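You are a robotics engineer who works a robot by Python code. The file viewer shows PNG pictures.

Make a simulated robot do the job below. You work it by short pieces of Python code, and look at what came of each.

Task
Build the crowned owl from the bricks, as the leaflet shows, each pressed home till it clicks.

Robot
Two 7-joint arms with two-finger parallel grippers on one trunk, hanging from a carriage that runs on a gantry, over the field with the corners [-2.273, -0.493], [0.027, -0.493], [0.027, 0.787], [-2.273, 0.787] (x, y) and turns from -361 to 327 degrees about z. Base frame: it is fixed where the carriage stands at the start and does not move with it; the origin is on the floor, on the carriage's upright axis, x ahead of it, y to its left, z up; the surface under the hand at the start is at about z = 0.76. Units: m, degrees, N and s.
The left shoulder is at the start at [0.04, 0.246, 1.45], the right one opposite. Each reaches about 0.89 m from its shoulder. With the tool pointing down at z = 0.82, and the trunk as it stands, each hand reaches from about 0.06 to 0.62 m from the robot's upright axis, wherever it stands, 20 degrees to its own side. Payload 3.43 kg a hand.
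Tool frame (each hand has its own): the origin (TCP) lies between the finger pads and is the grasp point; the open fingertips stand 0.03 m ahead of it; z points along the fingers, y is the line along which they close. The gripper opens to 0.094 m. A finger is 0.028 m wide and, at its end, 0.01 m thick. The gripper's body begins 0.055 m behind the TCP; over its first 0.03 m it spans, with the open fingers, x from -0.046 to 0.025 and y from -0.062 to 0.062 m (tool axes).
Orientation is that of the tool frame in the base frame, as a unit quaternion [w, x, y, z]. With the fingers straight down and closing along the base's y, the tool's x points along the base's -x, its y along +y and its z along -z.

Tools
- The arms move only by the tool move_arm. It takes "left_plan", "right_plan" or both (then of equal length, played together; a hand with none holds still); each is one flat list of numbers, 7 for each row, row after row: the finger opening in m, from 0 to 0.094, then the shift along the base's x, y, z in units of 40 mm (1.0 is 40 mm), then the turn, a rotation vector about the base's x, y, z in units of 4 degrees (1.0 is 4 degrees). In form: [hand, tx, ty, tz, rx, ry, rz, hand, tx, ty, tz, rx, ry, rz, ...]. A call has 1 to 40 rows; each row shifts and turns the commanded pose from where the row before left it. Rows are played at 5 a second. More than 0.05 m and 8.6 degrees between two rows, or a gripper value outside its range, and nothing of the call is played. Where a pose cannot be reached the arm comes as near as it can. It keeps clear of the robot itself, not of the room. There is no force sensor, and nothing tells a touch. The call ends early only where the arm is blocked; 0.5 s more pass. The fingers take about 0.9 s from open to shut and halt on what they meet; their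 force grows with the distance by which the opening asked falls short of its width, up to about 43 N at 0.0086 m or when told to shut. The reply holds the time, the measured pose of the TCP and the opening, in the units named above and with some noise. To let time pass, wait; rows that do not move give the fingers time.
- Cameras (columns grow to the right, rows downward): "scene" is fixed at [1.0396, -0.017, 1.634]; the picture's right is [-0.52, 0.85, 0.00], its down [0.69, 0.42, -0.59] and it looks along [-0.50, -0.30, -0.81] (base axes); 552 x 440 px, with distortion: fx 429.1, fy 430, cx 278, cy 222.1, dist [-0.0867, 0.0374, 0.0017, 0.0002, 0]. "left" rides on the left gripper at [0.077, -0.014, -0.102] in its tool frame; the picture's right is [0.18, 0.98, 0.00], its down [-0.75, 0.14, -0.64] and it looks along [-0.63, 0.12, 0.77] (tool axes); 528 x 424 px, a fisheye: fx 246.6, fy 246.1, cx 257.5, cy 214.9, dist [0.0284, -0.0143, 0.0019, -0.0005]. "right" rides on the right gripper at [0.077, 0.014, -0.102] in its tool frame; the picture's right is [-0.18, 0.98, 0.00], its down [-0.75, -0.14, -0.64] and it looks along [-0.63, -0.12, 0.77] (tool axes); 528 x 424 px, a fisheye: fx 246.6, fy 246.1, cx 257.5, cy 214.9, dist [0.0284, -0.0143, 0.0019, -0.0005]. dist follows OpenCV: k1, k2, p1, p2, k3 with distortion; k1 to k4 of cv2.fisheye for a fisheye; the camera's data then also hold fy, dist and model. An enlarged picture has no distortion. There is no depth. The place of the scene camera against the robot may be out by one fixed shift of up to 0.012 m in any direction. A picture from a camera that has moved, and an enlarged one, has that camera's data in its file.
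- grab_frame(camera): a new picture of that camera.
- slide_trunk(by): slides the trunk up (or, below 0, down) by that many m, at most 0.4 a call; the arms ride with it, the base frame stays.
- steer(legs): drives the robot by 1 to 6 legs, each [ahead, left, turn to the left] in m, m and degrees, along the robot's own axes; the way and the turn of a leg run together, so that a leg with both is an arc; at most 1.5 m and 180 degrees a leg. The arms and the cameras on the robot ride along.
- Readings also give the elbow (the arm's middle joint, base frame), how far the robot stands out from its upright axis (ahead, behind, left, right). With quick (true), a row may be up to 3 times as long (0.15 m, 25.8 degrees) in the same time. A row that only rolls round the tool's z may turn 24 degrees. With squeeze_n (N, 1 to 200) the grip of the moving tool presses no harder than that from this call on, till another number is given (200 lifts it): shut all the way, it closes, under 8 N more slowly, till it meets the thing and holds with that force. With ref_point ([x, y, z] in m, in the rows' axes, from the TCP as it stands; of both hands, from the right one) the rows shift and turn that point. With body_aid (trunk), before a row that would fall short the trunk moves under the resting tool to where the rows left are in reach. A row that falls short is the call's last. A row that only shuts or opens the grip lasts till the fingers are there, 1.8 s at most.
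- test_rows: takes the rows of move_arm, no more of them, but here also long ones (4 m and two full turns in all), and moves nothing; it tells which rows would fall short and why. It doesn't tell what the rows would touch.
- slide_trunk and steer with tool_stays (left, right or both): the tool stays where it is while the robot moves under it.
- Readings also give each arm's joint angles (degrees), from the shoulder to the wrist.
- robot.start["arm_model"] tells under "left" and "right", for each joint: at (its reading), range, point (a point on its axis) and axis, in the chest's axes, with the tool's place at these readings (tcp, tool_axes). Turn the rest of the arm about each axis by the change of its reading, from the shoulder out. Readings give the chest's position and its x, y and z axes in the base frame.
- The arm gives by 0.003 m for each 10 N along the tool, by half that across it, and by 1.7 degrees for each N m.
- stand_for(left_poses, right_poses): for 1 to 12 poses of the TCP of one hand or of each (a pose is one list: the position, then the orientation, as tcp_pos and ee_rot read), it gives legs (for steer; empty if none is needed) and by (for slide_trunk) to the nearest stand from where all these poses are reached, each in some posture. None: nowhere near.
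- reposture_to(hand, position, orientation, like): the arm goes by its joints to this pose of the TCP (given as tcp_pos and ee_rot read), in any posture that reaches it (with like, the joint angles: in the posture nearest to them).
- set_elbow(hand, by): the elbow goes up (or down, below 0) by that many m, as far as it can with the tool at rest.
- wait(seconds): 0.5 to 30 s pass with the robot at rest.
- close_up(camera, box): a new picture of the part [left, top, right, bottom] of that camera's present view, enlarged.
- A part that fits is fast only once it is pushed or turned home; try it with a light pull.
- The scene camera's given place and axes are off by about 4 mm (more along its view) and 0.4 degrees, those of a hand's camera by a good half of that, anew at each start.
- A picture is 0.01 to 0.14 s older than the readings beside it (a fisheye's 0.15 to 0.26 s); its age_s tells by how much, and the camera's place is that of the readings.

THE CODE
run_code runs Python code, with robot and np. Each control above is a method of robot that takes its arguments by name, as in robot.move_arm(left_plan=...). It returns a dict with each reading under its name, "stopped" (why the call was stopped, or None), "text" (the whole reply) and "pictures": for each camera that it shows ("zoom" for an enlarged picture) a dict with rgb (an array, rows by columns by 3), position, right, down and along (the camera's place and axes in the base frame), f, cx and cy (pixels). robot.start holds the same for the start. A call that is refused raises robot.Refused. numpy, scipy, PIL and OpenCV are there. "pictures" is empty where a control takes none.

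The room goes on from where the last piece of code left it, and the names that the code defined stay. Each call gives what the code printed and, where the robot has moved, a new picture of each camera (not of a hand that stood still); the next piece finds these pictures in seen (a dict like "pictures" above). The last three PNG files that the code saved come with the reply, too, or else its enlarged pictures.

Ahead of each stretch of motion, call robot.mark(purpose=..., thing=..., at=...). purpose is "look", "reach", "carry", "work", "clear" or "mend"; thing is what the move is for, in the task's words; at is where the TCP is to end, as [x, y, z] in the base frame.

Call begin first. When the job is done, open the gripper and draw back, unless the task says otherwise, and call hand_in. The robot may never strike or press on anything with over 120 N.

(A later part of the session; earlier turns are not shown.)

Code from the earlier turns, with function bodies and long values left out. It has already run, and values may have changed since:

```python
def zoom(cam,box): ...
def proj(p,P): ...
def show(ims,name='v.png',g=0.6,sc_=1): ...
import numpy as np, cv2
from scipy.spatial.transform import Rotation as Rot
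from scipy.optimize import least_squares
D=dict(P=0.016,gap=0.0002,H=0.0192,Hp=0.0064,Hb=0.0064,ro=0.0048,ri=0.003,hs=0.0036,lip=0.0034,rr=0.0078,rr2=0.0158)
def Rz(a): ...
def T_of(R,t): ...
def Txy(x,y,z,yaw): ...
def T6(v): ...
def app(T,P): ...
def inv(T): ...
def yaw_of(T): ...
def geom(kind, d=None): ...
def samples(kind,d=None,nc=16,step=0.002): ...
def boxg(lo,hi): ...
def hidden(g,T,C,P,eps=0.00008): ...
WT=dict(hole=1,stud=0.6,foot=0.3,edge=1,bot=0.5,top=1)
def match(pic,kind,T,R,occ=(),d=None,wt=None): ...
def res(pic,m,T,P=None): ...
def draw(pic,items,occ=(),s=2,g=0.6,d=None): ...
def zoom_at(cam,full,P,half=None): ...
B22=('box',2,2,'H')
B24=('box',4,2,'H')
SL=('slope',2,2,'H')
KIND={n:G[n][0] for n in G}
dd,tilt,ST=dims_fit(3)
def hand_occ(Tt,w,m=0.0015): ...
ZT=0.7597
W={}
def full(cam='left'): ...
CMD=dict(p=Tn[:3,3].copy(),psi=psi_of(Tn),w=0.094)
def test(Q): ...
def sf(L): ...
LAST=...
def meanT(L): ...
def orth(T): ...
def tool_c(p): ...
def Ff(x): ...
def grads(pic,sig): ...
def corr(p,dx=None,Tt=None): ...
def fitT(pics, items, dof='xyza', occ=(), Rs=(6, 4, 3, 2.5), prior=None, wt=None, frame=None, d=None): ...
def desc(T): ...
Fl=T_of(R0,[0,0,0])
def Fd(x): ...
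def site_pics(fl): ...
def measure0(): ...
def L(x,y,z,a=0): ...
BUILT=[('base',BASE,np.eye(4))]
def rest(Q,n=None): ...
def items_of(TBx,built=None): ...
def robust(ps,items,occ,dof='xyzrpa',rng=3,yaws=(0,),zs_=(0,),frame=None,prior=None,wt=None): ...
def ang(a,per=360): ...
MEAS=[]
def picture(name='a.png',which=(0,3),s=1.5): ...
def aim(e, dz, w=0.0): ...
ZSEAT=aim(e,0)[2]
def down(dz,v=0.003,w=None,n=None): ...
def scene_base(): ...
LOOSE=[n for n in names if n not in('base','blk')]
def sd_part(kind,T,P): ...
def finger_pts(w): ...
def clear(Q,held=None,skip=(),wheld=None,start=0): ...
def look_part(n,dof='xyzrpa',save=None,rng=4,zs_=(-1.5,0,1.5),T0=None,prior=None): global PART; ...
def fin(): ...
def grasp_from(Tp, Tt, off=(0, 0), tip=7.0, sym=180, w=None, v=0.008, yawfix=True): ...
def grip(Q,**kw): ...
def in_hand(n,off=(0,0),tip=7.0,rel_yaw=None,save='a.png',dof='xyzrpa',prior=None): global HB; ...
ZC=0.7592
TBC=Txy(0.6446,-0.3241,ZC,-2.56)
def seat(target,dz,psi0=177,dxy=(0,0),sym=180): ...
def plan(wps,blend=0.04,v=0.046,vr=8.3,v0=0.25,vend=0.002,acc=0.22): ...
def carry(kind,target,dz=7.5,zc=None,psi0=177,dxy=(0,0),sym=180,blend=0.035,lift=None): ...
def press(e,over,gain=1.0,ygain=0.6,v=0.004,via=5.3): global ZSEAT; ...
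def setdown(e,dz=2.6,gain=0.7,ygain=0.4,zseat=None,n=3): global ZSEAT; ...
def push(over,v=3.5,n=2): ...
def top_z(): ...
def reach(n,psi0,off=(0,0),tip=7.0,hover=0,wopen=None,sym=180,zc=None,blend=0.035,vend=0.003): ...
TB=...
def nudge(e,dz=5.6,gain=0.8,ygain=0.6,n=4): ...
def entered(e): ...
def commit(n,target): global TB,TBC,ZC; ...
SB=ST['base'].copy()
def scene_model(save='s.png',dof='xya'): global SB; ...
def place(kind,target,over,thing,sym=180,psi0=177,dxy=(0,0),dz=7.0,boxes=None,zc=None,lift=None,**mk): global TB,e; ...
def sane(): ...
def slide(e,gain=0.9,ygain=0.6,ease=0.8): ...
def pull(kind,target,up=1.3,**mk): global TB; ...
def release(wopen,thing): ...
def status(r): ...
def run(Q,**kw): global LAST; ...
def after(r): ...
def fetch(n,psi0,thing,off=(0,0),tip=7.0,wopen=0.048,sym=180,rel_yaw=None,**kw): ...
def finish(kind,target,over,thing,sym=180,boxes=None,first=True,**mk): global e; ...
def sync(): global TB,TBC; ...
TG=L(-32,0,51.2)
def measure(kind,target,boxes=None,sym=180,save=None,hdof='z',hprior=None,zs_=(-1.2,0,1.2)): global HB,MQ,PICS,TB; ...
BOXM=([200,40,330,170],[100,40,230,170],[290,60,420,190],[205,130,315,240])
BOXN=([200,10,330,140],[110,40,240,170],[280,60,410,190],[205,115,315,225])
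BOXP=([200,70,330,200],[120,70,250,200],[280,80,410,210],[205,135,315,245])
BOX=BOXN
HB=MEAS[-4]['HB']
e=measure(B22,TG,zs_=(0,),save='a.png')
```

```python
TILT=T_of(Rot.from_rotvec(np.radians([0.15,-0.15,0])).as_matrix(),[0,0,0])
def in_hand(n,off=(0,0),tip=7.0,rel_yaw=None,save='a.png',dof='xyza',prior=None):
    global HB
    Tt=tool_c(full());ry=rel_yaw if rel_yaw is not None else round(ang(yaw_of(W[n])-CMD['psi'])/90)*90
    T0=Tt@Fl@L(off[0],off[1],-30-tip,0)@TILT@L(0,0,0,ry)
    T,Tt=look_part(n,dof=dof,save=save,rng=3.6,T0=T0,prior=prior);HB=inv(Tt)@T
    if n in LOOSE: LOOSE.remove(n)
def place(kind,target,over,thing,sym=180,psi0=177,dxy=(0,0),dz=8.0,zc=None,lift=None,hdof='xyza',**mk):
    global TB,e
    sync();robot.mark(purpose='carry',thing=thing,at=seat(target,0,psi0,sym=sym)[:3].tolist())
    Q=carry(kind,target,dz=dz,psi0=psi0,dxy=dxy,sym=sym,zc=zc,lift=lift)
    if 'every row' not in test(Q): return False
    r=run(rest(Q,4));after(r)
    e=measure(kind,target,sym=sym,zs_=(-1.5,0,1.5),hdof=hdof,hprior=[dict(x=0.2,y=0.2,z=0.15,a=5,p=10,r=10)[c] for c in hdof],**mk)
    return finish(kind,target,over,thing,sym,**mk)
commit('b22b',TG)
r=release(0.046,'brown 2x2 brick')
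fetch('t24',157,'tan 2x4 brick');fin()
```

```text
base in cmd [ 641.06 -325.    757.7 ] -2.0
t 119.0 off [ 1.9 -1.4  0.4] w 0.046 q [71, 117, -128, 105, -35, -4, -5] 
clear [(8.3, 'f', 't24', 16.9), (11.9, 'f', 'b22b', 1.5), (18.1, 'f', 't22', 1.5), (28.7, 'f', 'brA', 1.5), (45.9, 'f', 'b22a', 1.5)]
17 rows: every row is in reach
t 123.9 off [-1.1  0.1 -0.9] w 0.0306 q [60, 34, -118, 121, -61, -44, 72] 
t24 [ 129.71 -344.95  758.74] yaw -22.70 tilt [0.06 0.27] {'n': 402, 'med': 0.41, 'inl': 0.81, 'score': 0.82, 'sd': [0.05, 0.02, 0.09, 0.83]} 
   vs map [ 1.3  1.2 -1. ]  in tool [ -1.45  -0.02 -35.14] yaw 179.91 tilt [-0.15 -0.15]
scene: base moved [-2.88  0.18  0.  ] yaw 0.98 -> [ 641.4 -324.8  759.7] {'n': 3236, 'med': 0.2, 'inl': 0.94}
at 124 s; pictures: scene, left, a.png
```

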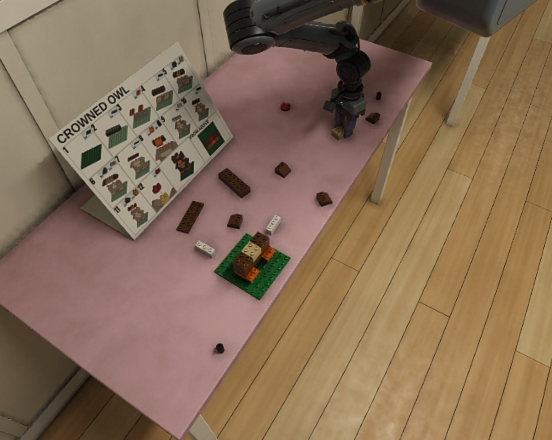

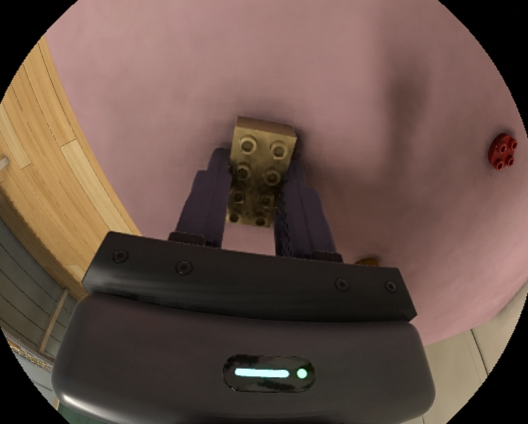

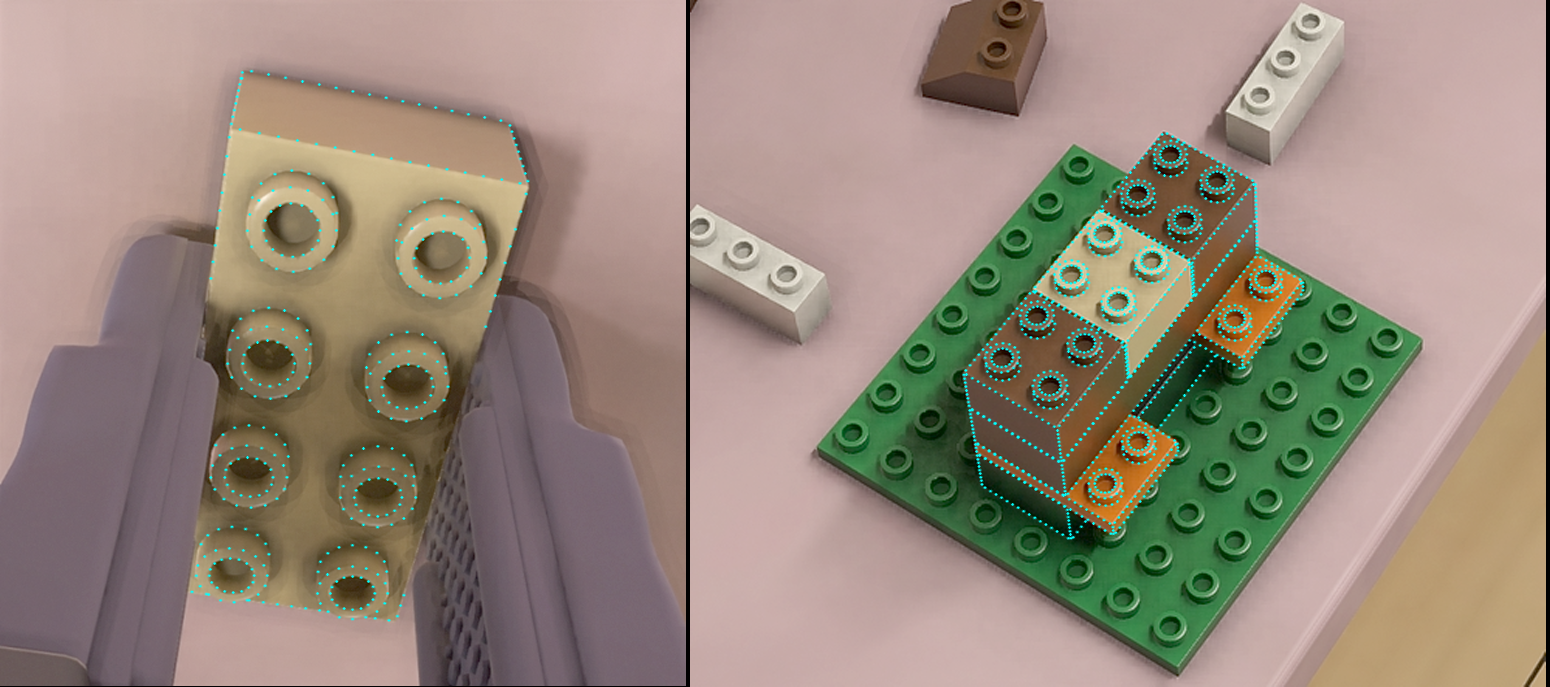

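```python
ZC=0.7592
def commit(n,target):
    BUILT.append((n,KIND[n],target))
BOX=BOXM;TG=L(0,0,70.4)
ok=place(B24,TG,10.5,'tan 2x4 brick');fin()
```

```text
clear [(4.6, 'h', 'b22a', 18.0), (4.7, 'h', 'b22b', 18.0), (4.7, 'h', 't22', 18.0), (9.0, 'f', 't22', 18.0), (10.8, 'f', 'b22b', 18.0)]
18 rows: every row is in reach
t 128.4 off [ 1.9 -0.4  1. ] w 0.0306 q [68, 120, -121, 103, -38, 1, -8] 
   held [ -1.42  -0.04 -35.2 ] yaw 179.94 tilt [-0.15 -0.15] [[0.03, -0.02, -0.06, 0.5], 537, 0.4, 0.82] | base [ 641.33 -324.03  759.24] yaw -1.88 tilt [0.15 0.07] [3451, 0.3, 0.88, 0.84]
ERR xyz [ 0.42 -0.    8.43] yaw -0.27 tilt [0.05 0.1 ] cmd [ 639.99 -324.81  872.74]
t 129.5 off [ 1.7 -2.   1.4] w 0.0306 q [68, 119, -122, 103, -38, 1, -8] 
   held [ -1.42  -0.04 -35.2 ] yaw 179.94 tilt [-0.15 -0.15] [[-0.0], 535, 0.41, 0.82] | base [ 641.89 -323.75  758.94] yaw -1.90 tilt [0.15 0.09] [3405, 0.3, 0.88, 0.85]
ERR xyz [0.35 0.43 6.23] yaw 0.23 tilt [0.05 0.1 ] cmd [ 639.65 -324.8   870.21]
t 131.0 off [2.6 0.  1. ] w 0.0306 q [68, 119, -122, 102, -38, 1, -7] 
   held [ -1.42  -0.04 -35.2 ] yaw 179.94 tilt [-0.15 -0.15] [[-0.0], 536, 0.41, 0.84] | base [ 642.3  -324.92  758.97] yaw -1.64 tilt [0.2  0.05] [3376, 0.31, 0.89, 0.83]
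ERR xyz [ 0.15 -0.02  3.48] yaw 0.05 tilt [0.07 0.08] cmd [ 639.38 -325.11  866.58]
t 132.5 off [ 2.1 -0.3 11.3] w 0.0306 q [69, 119, -123, 102, -38, 1, -8] 
   held [ -1.42  -0.04 -35.16] yaw 179.94 tilt [-0.15 -0.15] [[0.04], 537, 0.41, 0.84] | base [ 642.46 -325.11  759.41] yaw -1.74 tilt [0.11 0.08] [3314, 0.3, 0.89, 0.85]
ERR xyz [ 0.16 -0.05  0.19] yaw 0.05 tilt [0.08 0.1 ] cmd [ 639.38 -325.11  853.48]
SEATED
at 133 s; pictures: scene, left, a.png
```

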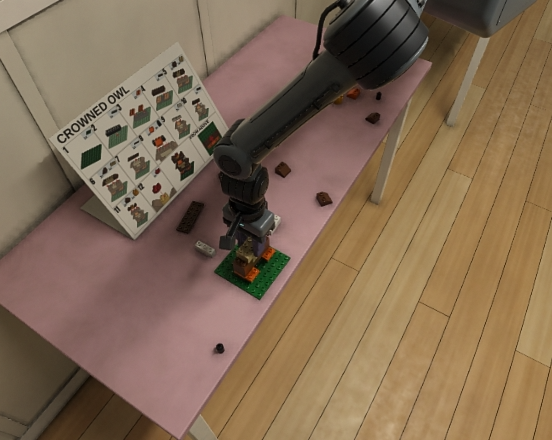

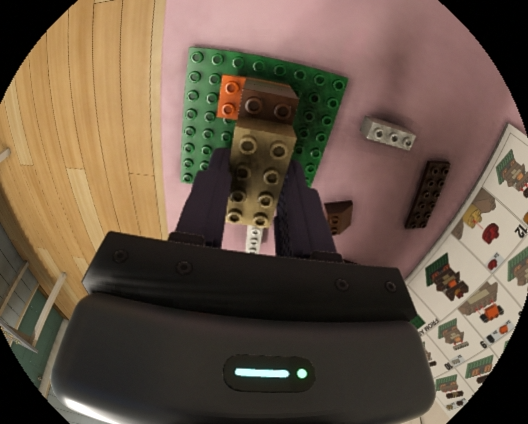

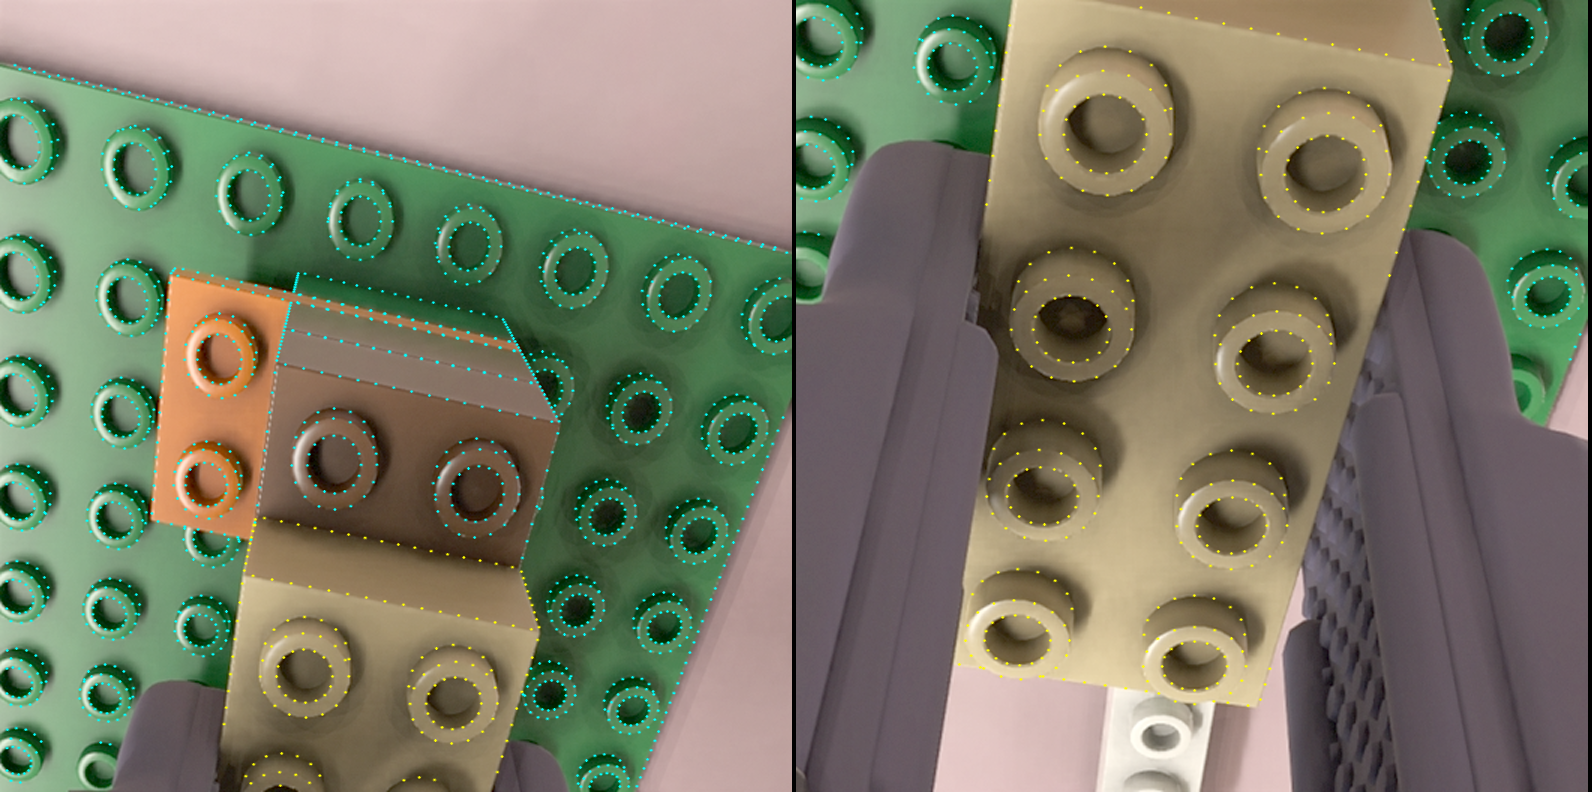

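```python
e=pull(B24,TG)
if abs(e[2])<0.35:
    commit('t24',TG)
    r=release(0.046,'tan 2x4 brick')
    fetch('sl1',107,'brown slope',off=(1.5,0),tip=4.5,rel_yaw=180)
fin()
```

```text
t 133.6 off [ 1.8 -0.4 -0.4] w 0.0306 q [69, 119, -123, 102, -38, 1, -8] 
   held [ -1.42  -0.04 -35.16] yaw 179.94 tilt [-0.15 -0.15] [[0.04], 535, 0.39, 0.83] | base [ 642.33 -325.23  759.47] yaw -1.72 tilt [0.04 0.08] [3313, 0.3, 0.88, 0.84]
ERR xyz [ 0.16 -0.02  0.25] yaw 0.04 tilt [0.08 0.12] cmd [ 639.38 -325.11  865.28]
pull: model rose about 0.1 mm, gap 0.25
t 134.7 off [ 1.8 -0.9 -0.9] w 0.046 q [69, 118, -123, 102, -37, 1, -8] 
clear [(7.7, 'f', 't24', 1.5), (8.3, 'f', 'sl1', 13.9), (19.5, 'f', 'base', 13.9), (24.9, 'f', 't22', 1.5), (25.5, 'f', 'b22b', 1.5)]
14 rows: every row is in reach
t 138.9 off [2.5 0.5 0.3] w 0.0304 q [53, 94, -114, 97, -30, -3, -59] 
sl1 [ 564.59 -427.84  759.06] yaw -72.69 tilt [ 0.29 -0.11] {'n': 138, 'med': 0.91, 'inl': 0.51, 'score': 0.84, 'sd': [0.13, 0.04, 0.19, 3.03]} 
   vs map [ 1.8  1.2 -0.6]  in tool [  2.27   0.03 -35.62] yaw 179.90 tilt [-0.15 -0.15]
scene: base moved [-3.21  0.06  0.  ] yaw 1.16 -> [ 641.1 -325.   759.7] {'n': 3169, 'med': 0.22, 'inl': 0.95}
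at 139 s; pictures: scene, left, a.png
```

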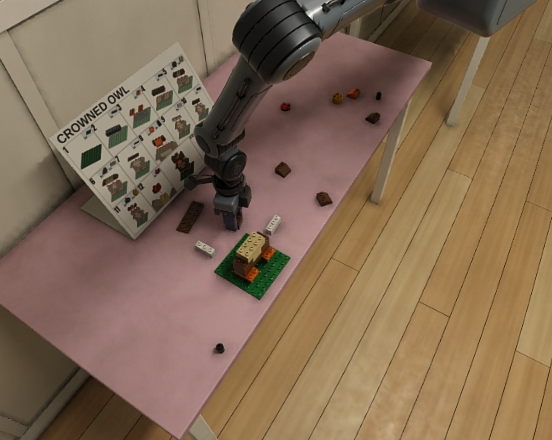

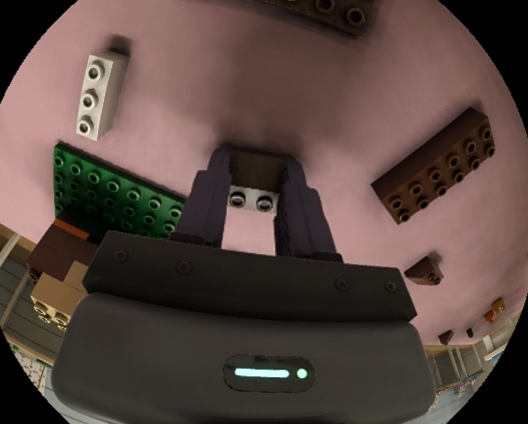

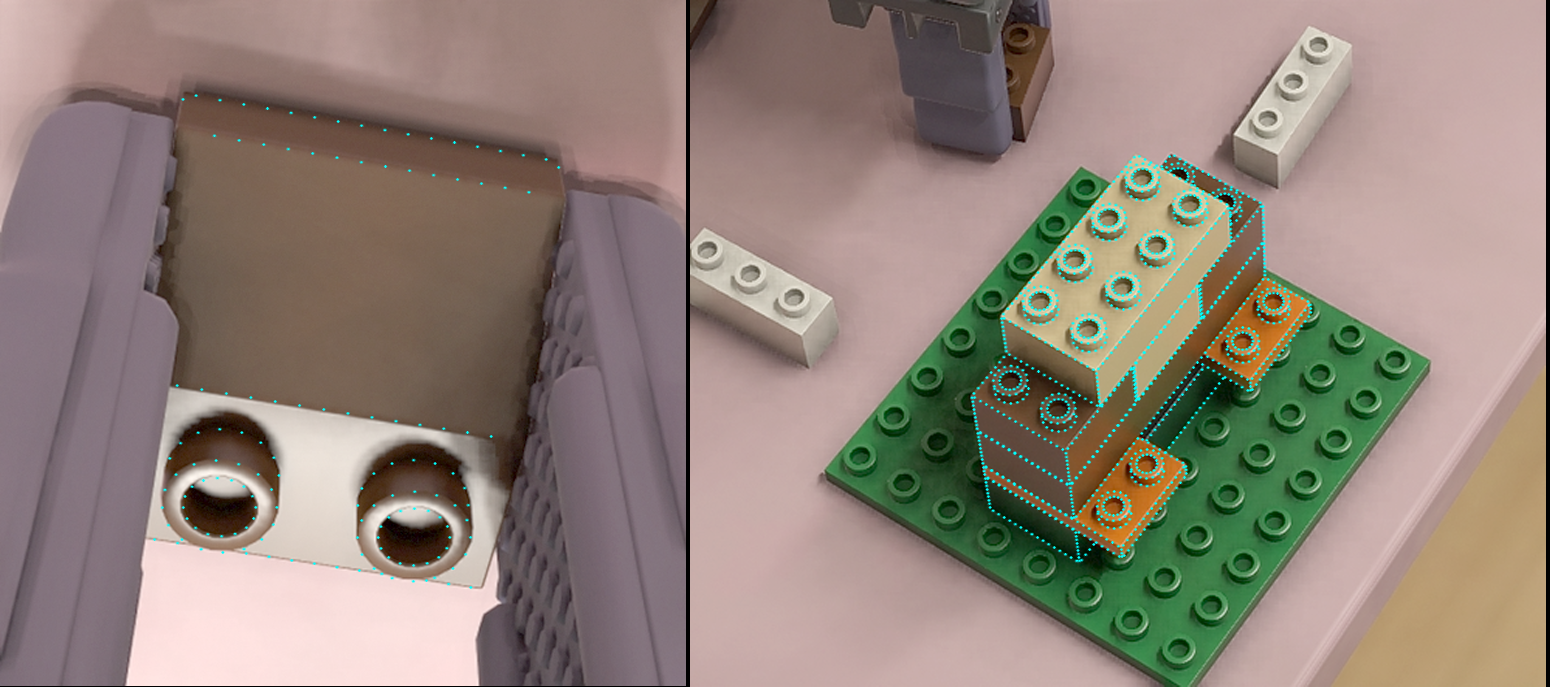

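```python
def table_fix(ns,with_model=False):
    # rigid fit of mapped loose parts: gives the table plane in the present tool frame
    fl=full();Tt=tool_c(fl);occ=hand_occ(Tt,LAST['left_grip_width'],0.002)
    ps=[corr(zoom_at('left',corr(fl),W[n][:3,3]+[0,0,0.01],half=52)) for n in ns]
    G,i=robust(ps,[(KIND[n],W[n]) for n in ns],occ,'xyzrpa',rng=4,zs_=(-1.5,0,1.5),frame=T_of(np.eye(3),[*Tt[:2,3],ZT]),prior=[5,5,3,3,3,20])
    P=inv(Tt@Fl)@G@T_of(Rz(CMD['psi']),[*Tt[:2,3],ZT]);print('table in tool',desc(P),i);return P
Pt=table_fix(['w1','brB','p26'])
Tt=tool_c(full());p,occ=PART;Tb=Tt@HB
def Fs(x,m):
    d=dict(D,lip=x[6]/1e3,sx=x[7]/1e3);return np.r_[res(p,m,Tb@T6(x[:6]/1e3),samples(SL,d)[0][m['i']])*np.sqrt(m['w']),x[3:5]/20]
x=np.r_[np.zeros(6),D['lip']*1e3,0]
for R in(8,6,4,3):
    m=match(p,SL,Tb@T6(x[:6]/1e3),R,occ,d=dict(D,lip=x[6]/1e3,sx=x[7]/1e3),wt=dict(WT,edge=1,bot=0.7))
    rr=least_squares(Fs,x,args=(m,),loss='cauchy',f_scale=R/4);x=rr.x;print(x.round(2),np.median(abs(rr.fun)).round(2))
Tb2=Tb@T6(x[:6]/1e3);print(desc(inv(Tt@Fl)@Tb2))
show([draw(p,[(SL,Tb2)],s=2,g=0.55,occ=occ,d=dict(D,lip=x[6]/1e3,sx=x[7]/1e3))],'a.png',g=1);fin()
```

```text
table in tool [ -0.02  -1.18 -35.15] yaw -0.01 tilt [0.05 0.01] {'x': [0.07, 0.01, -0.09, -0.61, 1.33, 0.17], 'n': 986, 'med': 0.38, 'inl': 0.88, 'sd': [0.02, 0.01, 0.03, 0.56, 0.33, 0.13], 'score': 0.89}
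[  0.47  -0.11   0.82 -11.46  15.44   6.75   7.34  -0.47] 0.91
[ 1.21  0.17  1.65  1.13  8.02 -3.14  7.81 -0.52] 0.45
[ 1.19  0.12  1.65 -1.87 10.44 -1.57  7.83 -0.55] 0.43
[ 1.26  0.14  1.74 -1.72  8.2  -0.9   7.79 -0.51] 0.4
[  1.01  -0.11 -33.88] yaw 179.84 tilt [-0.62 -0.25]
at 139 s; pictures: a.png
```

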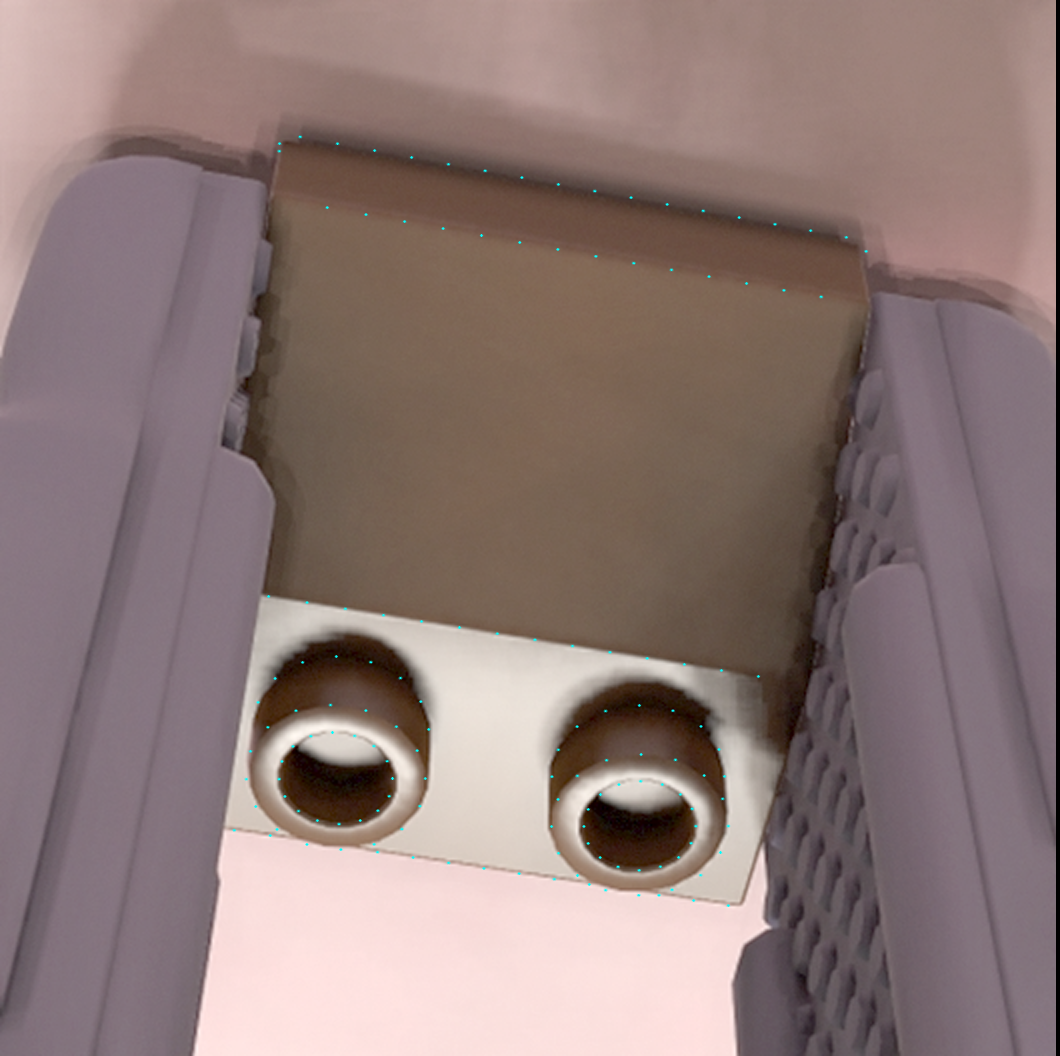

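```python
T0=Tt@Fl@L(2.0,0,Pt[2,3]*1e3)@Rx_ if False else Tt@Fl@L(2.0,0,Pt[2,3]*1e3)@T_of(Pt[:3,:3],[0,0,0])@L(0,0,0,180)
def Fs(x,m):
    d=dict(D,lip=x[3]/1e3,sx=x[4]/1e3);return res(p,m,T0@L(x[0],x[1],0,x[2]),samples(SL,d)[0][m['i']])*np.sqrt(m['w'])
x=np.r_[0,0,0,6.7,-0.4]
for R in(8,6,4,3):
    m=match(p,SL,T0@L(x[0],x[1],0,x[2]),R,occ,d=dict(D,lip=x[3]/1e3,sx=x[4]/1e3),wt=dict(WT,edge=1,bot=0.5,foot=0))
    rr=least_squares(Fs,x,args=(m,),loss='cauchy',f_scale=R/4);x=rr.x;print(x.round(2),np.median(abs(rr.fun)).round(2))
Tb2=T0@L(x[0],x[1],0,x[2]);print(desc(inv(Tt@Fl)@Tb2))
show([draw(p,[(SL,Tb2)],s=2,g=0.55,occ=occ,d=dict(D,lip=x[3]/1e3,sx=x[4]/1e3))],'a.png',g=1);fin()
```

```text
[ 0.15  0.03 -0.19  7.   -0.3 ] 1.15
[ 0.3   0.03 -0.41  7.29 -0.45] 1.02
[ 0.34  0.04 -0.36  7.33 -0.49] 0.85
[ 0.37  0.04 -0.36  7.42 -0.52] 0.57
[  1.63  -0.04 -35.15] yaw 179.63 tilt [0.05 0.01]
at 139 s; pictures: a.png
```

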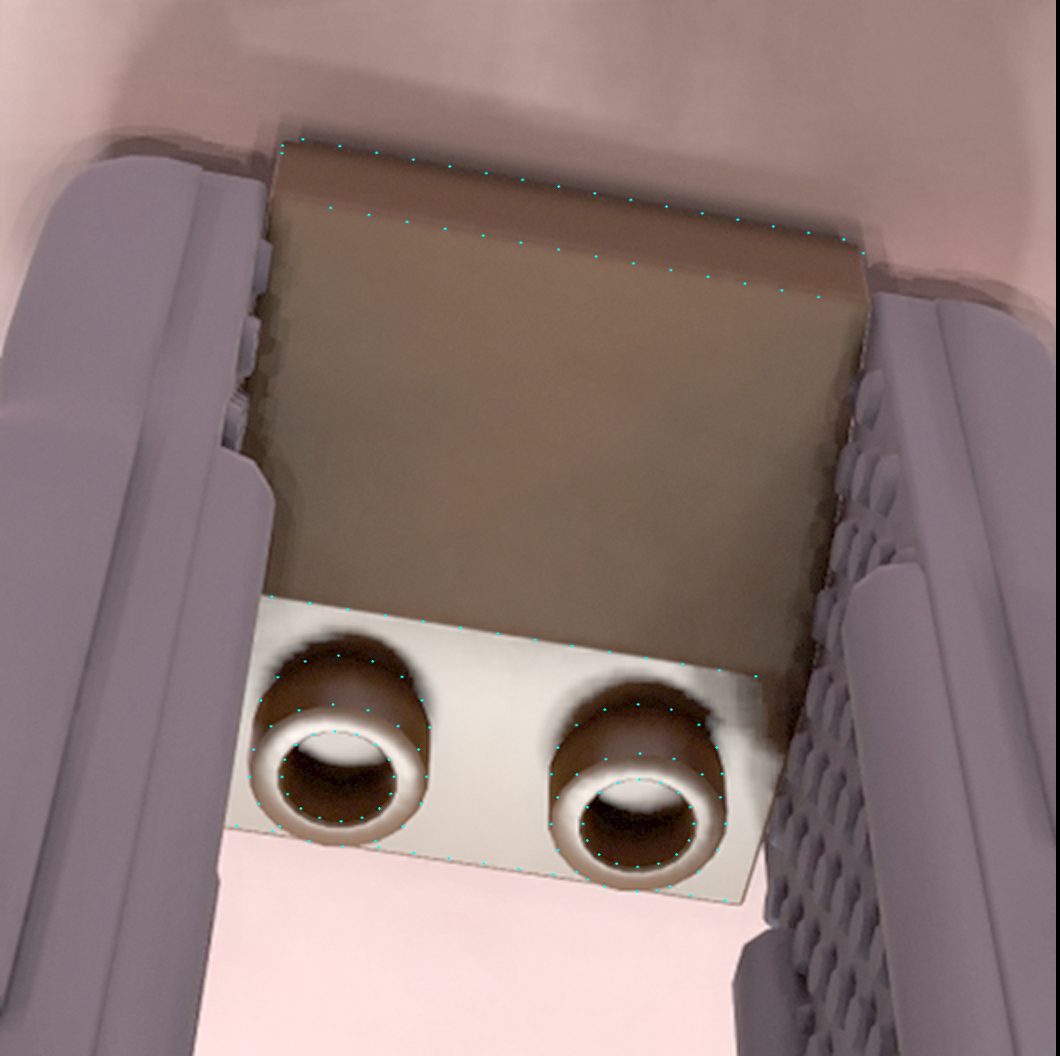

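```python
D.update(lip=0.0072,sx=-0.00045)
HB=inv(Tt)@Tb2
def sane(): return MQ[0]['med']<1.0 and MQ[1]['inl']>0.68
BOX=BOXP;TG=L(48,0,70.4,0)
ok=place(SL,TG,6.0,'brown slope',sym=360,dxy=(3,0),hdof='z');fin()
```

```text
clear [(3.1, 'h', 't24', 12.6), (3.5, 'h', 'b22a', 15.0), (6.8, 'f', 't24', 15.0), (9.0, 'f', 'b22a', 15.0), (21.1, 'h', 't22', 15.0)]
15 rows: every row is in reach
t 142.8 off [2.  1.2 0.1] w 0.0304 q [70, 118, -122, 92, -40, 8, -13] 
   held [  1.63  -0.04 -35.09] yaw 179.63 tilt [0.05 0.01] [[0.06], 198, 0.71, 0.65] | base [ 640.65 -324.37  758.88] yaw -1.75 tilt [0.15 0.09] [2247, 0.3, 0.89, 0.86]
ERR xyz [3.74 1.4  9.02] yaw -0.01 tilt [-0.23 -0.2 ] cmd [ 693.7  -326.62  872.75]
t 144.1 off [ 3.3 -0.3  0.4] w 0.0304 q [70, 117, -123, 92, -40, 7, -12] 
   held [  1.63  -0.04 -35.07] yaw 179.63 tilt [0.05 0.01] [[0.08], 194, 0.67, 0.66] | base [ 641.57 -324.7   759.7 ] yaw -1.65 tilt [0.08 0.12] [2260, 0.3, 0.89, 0.85]
ERR xyz [ 1.68 -0.22  6.04] yaw 0.01 tilt [-0.23 -0.23] cmd [ 690.68 -327.64  869.62]
t 145.2 off [3.  0.1 1.3] w 0.0304 q [70, 117, -123, 92, -40, 7, -12] 
   held [  1.63  -0.04 -35.07] yaw 179.63 tilt [0.05 0.01] [[0.08], 197, 0.68, 0.62] | base [ 640.8  -325.38  759.03] yaw -1.75 tilt [0.15 0.13] [2290, 0.3, 0.89, 0.86]
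ERR xyz [-0.1  -0.24  6.05] yaw 0.00 tilt [-0.25 -0.21] cmd [ 689.35 -327.43  869.09]
t 146.7 off [ 0.9 -0.7  2.2] w 0.0304 q [71, 117, -123, 92, -39, 7, -12] 
   held [  1.63  -0.04 -35.07] yaw 179.63 tilt [0.05 0.01] [[0.08], 197, 0.82, 0.6] | base [ 639.96 -324.55  758.83] yaw -1.92 tilt [ 0.15 -0.  ] [2254, 0.31, 0.88, 0.85]
ERR xyz [0.18 0.02 3.3 ] yaw 0.10 tilt [-0.19 -0.24] cmd [ 689.43 -327.25  865.64]
t 148.0 off [ 1.2 -0.6  7.1] w 0.0304 q [71, 116, -124, 92, -38, 8, -12] 
   held [  1.63  -0.04 -35.07] yaw 179.63 tilt [0.05 0.01] [[0.08], 200, 0.79, 0.58] | base [ 640.78 -325.7   758.67] yaw -1.90 tilt [0.29 0.06] [2217, 0.32, 0.88, 0.86]
ERR xyz [0.19 0.02 0.14] yaw 0.08 tilt [-0.03 -0.06] cmd [ 689.43 -327.25  857.04]
SEATED
at 148 s; pictures: scene, left, a.png
```

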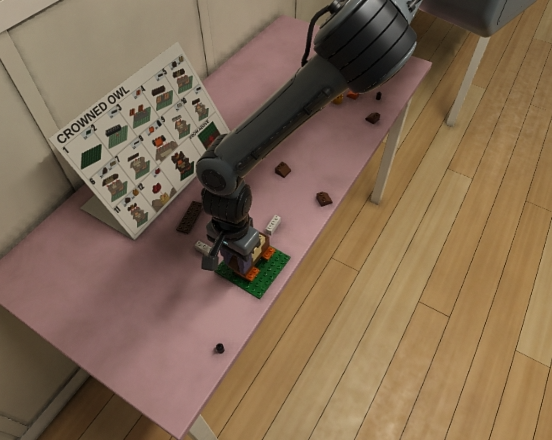

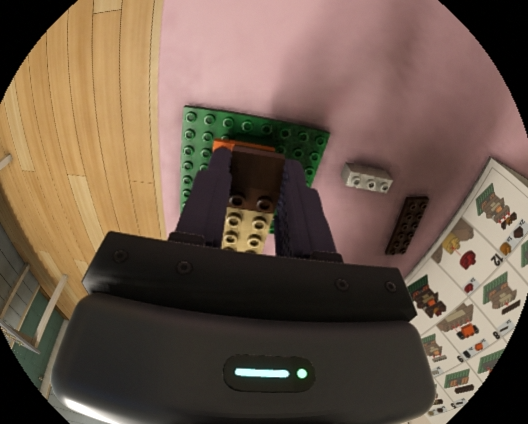

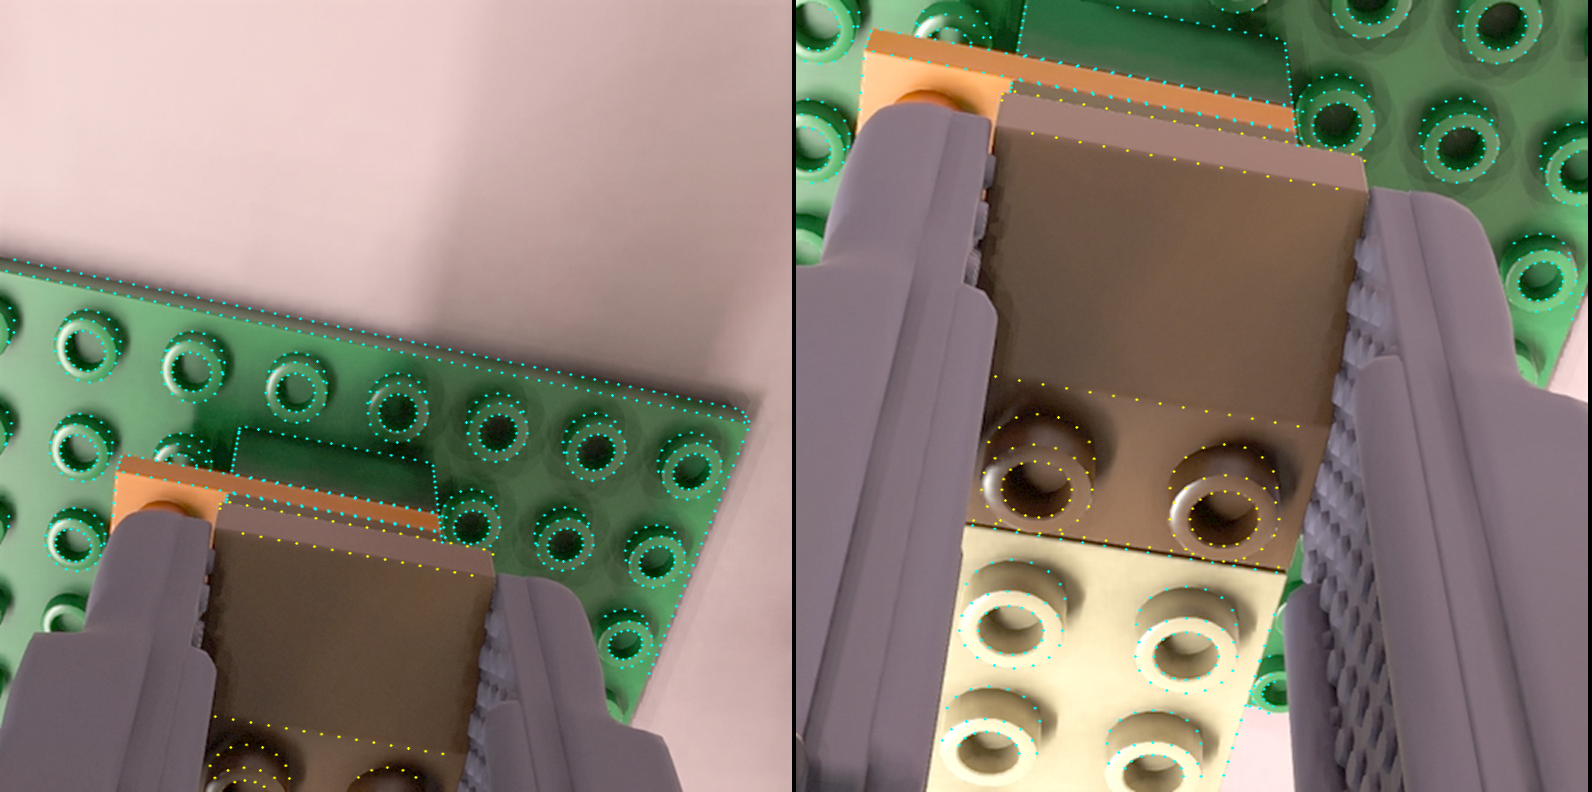

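```python
def release(wopen,thing,under=1.5):
    robot.mark(purpose='clear',thing=thing,at=[*map(float,CMD['p'][:2]),float(ZSEAT+0.05)])
    p=CMD['p'];a=CMD['psi'];z=ZSEAT-under/1e3;zm=(p[2]+z)/2
    return run([[p[0],p[1],zm,a,0],[p[0],p[1],z,a,0],[p[0],p[1],z,a,wopen]])
def neighbours(n):
    fl=corr(full());Tt=tool_c(fl);occ=hand_occ(Tt,LAST['left_grip_width'],0.004)+[(boxg((-0.05,-0.075,-0.16),(0.03,0.075,-0.045)),Tt)];out=[]
    for m in LOOSE:
        if m==n: continue
        P=app(W[m],[[0,0,0.01]]);uv=proj(fl,P)[0]
        if np.hypot(uv[0]-257,uv[1]-215)<235 and 15<uv[1]<400 and not any(hidden(g,T,fl['position'],P)[0] for g,T in occ): out.append((np.linalg.norm(P[0]-fl['position']),m))
    return [m for d,m in sorted(out)[:3] if d<0.3]
def in_hand(n,off=(0,0),tip=7.0,rel_yaw=None,save='a.png',dof='xyza',prior=None):
    global HB
    Tt=tool_c(full());ry=rel_yaw if rel_yaw is not None else round(ang(yaw_of(W[n])-CMD['psi'])/90)*90
    T0=Tt@Fl@L(off[0],off[1],-30-tip,0)@TILT@L(0,0,0,ry)
    T,Tt=look_part(n,dof=dof,save=save,rng=3.6,T0=T0,prior=prior)
    ns=neighbours(n);print('   neighbours',ns)
    if len(ns)>=2 and len(geom(KIND[n])['studs'])<=4:
        Pt=table_fix(ns);rel=inv(Tt@Fl)@T;C=app(inv(Tt@Fl),corr(full())['position']);c=rel[:3,3]+[0,0,0.02]
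        c2=C+(c-C)*(Pt[2,3]+0.02-C[2])/(c[2]-C[2]);T=Tt@Fl@T_of(rel[:3,:3],c2-[0,0,0.02])
        p,occ=PART;G,i=fitT([p],[(KIND[n],T)],'xya',occ,Rs=(6,4,3,2.5),wt=dict(WT,foot=0.1));T=G@T;print('   on the table plane',desc(inv(Tt@Fl)@T),i['med'],i['inl'])
    HB=inv(Tt)@T
    if n in LOOSE: LOOSE.remove(n)
commit('sl1',TG)
r=release(0.046,'brown slope')
fetch('sl2',143,'brown slope',off=(-1.5,0),tip=4.5,rel_yaw=0);fin()
```

```text
t 149.3 off [-0.3  0.8  1.9] w 0.0455 q [71, 116, -125, 92, -38, 7, -12] 
clear [(8.3, 'f', 'sl2', 12.9), (11.8, 'f', 'sl1', 1.5), (12.0, 'f', 't24', 1.5), (27.9, 'f', 'b22a', 1.5), (31.9, 'f', 'b22b', 4.1)]
13 rows: every row is in reach
t 153.3 off [-0.1 -1.3  3.3] w 0.0305 q [54, 89, -138, 128, -8, -39, -17] 
sl2 [ 384.51 -275.57  760.01] yaw 143.03 tilt [-0.11  0.13] {'n': 158, 'med': 0.56, 'inl': 0.78, 'score': 0.65, 'sd': [0.11, 0.04, 0.19, 2.21]} 
   vs map [ 1.  -2.2  0.3]  in tool [ -0.75  -0.01 -37.44] yaw -0.12 tilt [-0.15 -0.15]
   neighbours ['sl3']
scene: base moved [-4.54 -0.62  0.  ] yaw 1.01 -> [ 639.8 -325.6  759.7] {'n': 3148, 'med': 0.22, 'inl': 0.94}
at 153 s; pictures: scene, left, a.png
```

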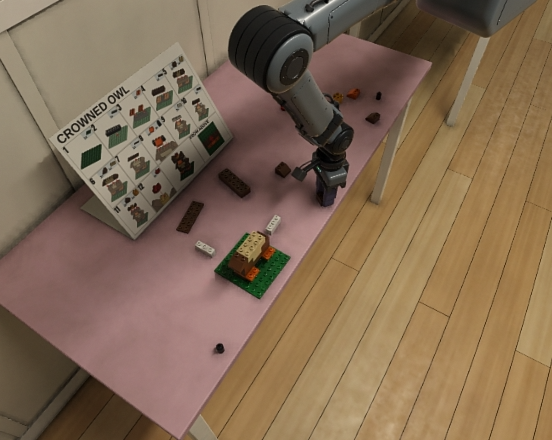

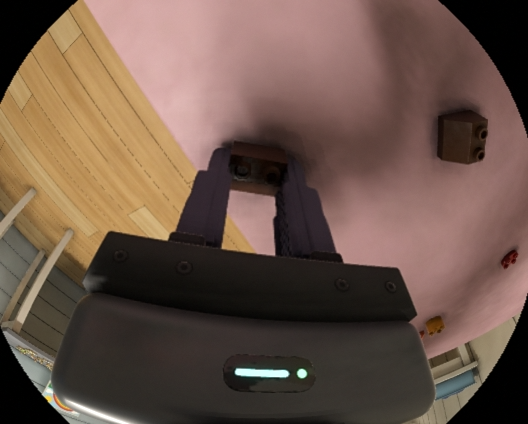

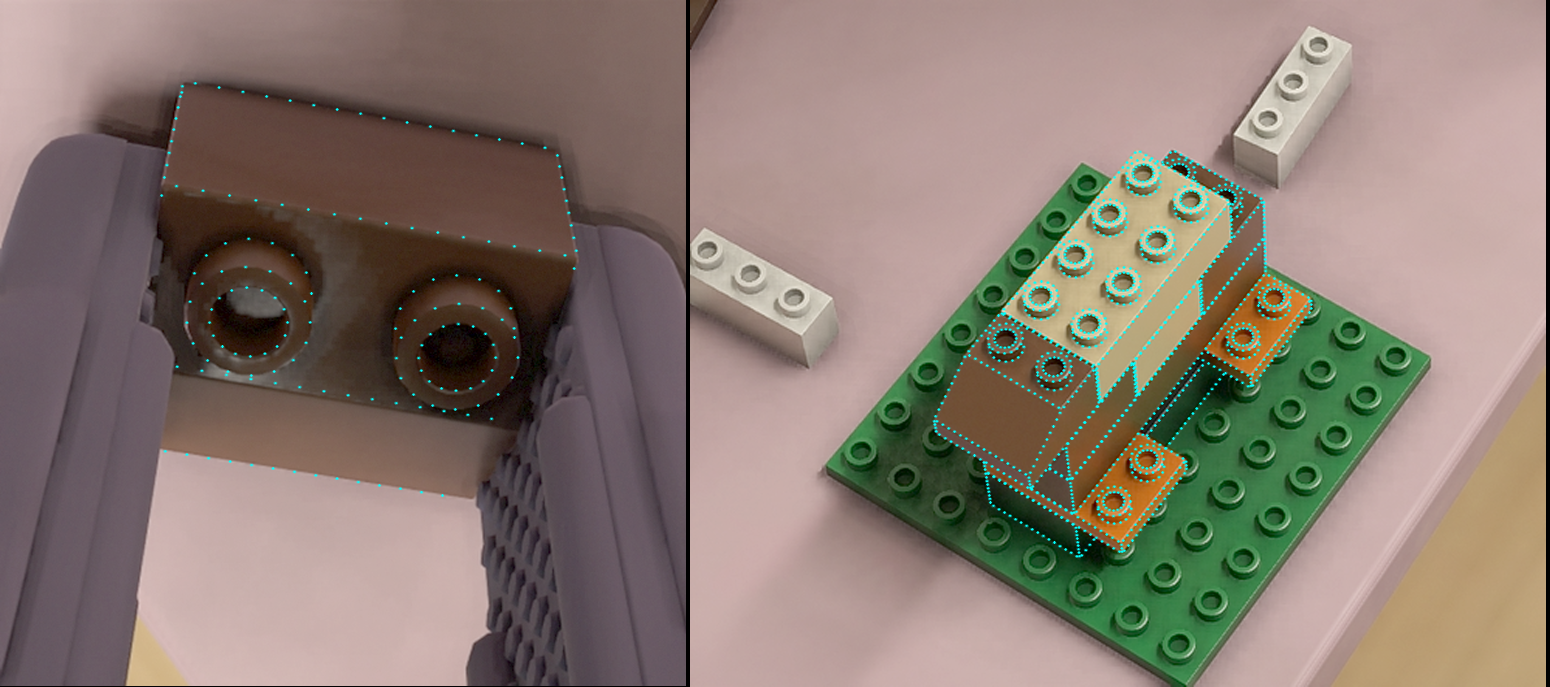

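```python
BOX=BOXN;TG=L(-48,0,70.4,180)
ok=place(SL,TG,6.0,'brown slope',sym=360,dxy=(-3.5,0),hdof='z');fin()
```

```text
clear [(3.4, 'h', 'b22b', 12.0), (4.0, 'h', 't24', 11.0), (6.5, 'f', 't24', 12.0), (11.2, 'f', 'b22b', 12.0), (21.5, 'h', 't22', 12.0)]
12 rows: every row is in reach
t 156.6 off [-0.5  0.8  1.1] w 0.0305 q [48, 116, -112, 114, -28, -4, 3] 
   held [ -0.75  -0.01 -37.52] yaw -0.12 tilt [-0.15 -0.15] [[-0.08], 169, 0.44, 0.81] | base [ 640.86 -325.01  759.26] yaw -1.89 tilt [0.16 0.11] [3943, 0.35, 0.89, 0.85]
ERR xyz [-4.64  1.08  9.23] yaw -0.07 tilt [-0.12  0.08] cmd [ 587.56 -323.89  875.04]
t 157.9 off [0.8 1.8 1.9] w 0.0305 q [48, 116, -113, 113, -27, -3, 2] 
   held [ -0.75  -0.01 -37.54] yaw -0.12 tilt [-0.15 -0.15] [[-0.1], 153, 0.49, 0.78] | base [ 640.62 -325.8   758.64] yaw -1.87 tilt [0.05 0.08] [4073, 0.35, 0.88, 0.87]
ERR xyz [-0.79  0.33  6.1 ] yaw -0.07 tilt [-0.11  0.07] cmd [ 591.24 -324.88  871.71]
t 159.4 off [ 1.9 -0.1  2.3] w 0.0305 q [48, 115, -113, 112, -27, -3, 2] 
   held [ -0.75  -0.01 -37.54] yaw -0.12 tilt [-0.15 -0.15] [[-0.09], 133, 0.45, 0.78] | base [ 641.78 -326.23  758.93] yaw -1.77 tilt [0.09 0.07] [4090, 0.36, 0.88, 0.86]
ERR xyz [-0.05 -0.01  2.73] yaw -0.16 tilt [-0.1   0.07] cmd [ 591.83 -325.15  868.21]
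t 160.7 off [1.3 0.1 8.3] w 0.0305 q [48, 115, -114, 112, -26, -3, 3] 
   held [ -0.75  -0.01 -37.53] yaw -0.12 tilt [-0.15 -0.15] [[-0.09], 110, 0.47, 0.76] | base [ 643.15 -325.35  758.97] yaw -1.73 tilt [ 0.06 -0.  ] [4056, 0.36, 0.88, 0.86]
ERR xyz [-0.03 -0.01 -0.41] yaw -0.18 tilt [-0.02  0.12] cmd [ 591.83 -325.15  859.61]
NOT HOME
at 161 s; pictures: scene, left, a.png
```

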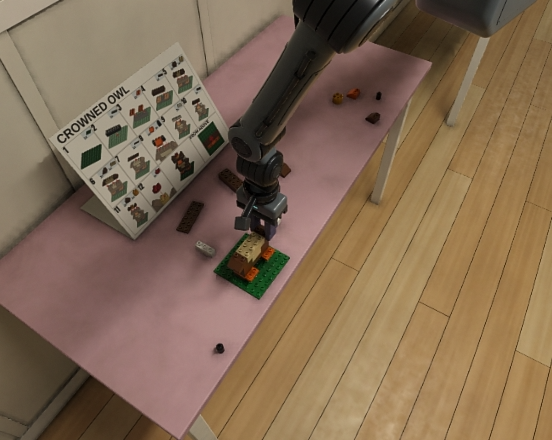

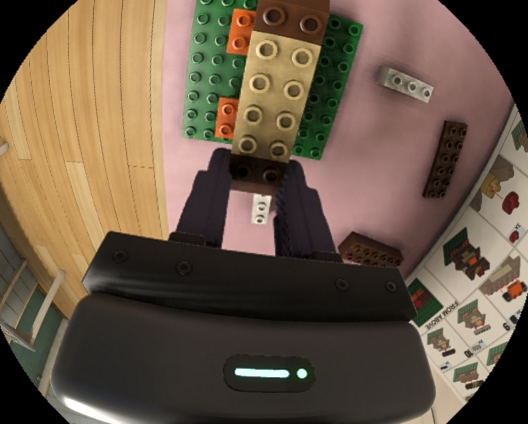

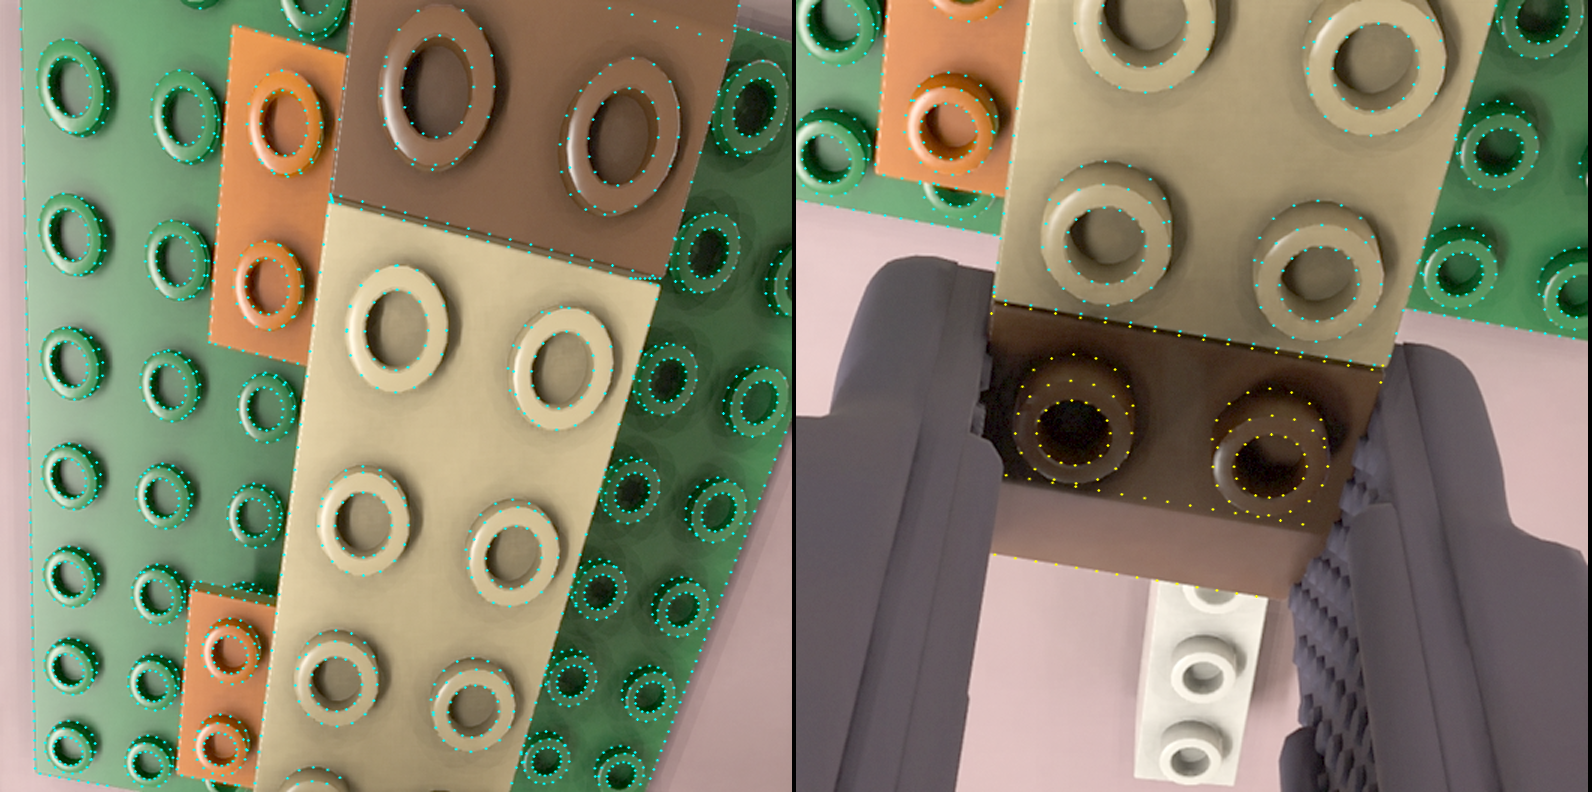

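```python
commit('sl2',TG)
r=release(0.046,'brown slope',under=1.2)
Q=reach('p26',193,tip=1.5,hover=11,wopen=0.048)
robot.mark(purpose='reach',thing='brown 2x6 plate',at=(Q[-1,:3]-[0,0,0.011]).tolist())
if 'every row' in test(Q):
    r=run(rest(Q,3))
    Tp,Tt=look_part('p26',save='a.png');scene_model();fin()
```

```text
t 161.8 off [ 2.1 -0.2  0.6] w 0.0461 q [48, 114, -114, 111, -26, -3, 3] 
clear [(7.4, 'f', 'sl2', 1.5), (10.4, 'f', 'p26', 10.9), (12.2, 'f', 't24', 1.5), (26.4, 'f', 'b22b', 1.5), (36.3, 'f', 't22', 1.5)]
11 rows: every row is in reach
t 164.7 off [-0.8 -0.3  1.1] w 0.0479 q [47, 84, -96, 76, -42, 7, 21] 
p26 [ 608.03 -534.57  759.98] yaw 12.82 tilt [-0.13  0.25] {'n': 628, 'med': 0.22, 'inl': 0.95, 'score': 0.86, 'sd': [0.07, 0.04, 0.12, 3.56, 1.89, 0.6]} 
   vs map [0.9 0.2 0.3]  in tool [ -1.46   0.96 -42.56] yaw 179.99 tilt [-0.11 -0.4 ]
scene: base moved [-3.1  -1.25  0.  ] yaw 1.11 -> [ 641.2 -326.3  759.7] {'n': 3287, 'med': 0.23, 'inl': 0.93}
at 165 s; pictures: scene, left, a.png
```

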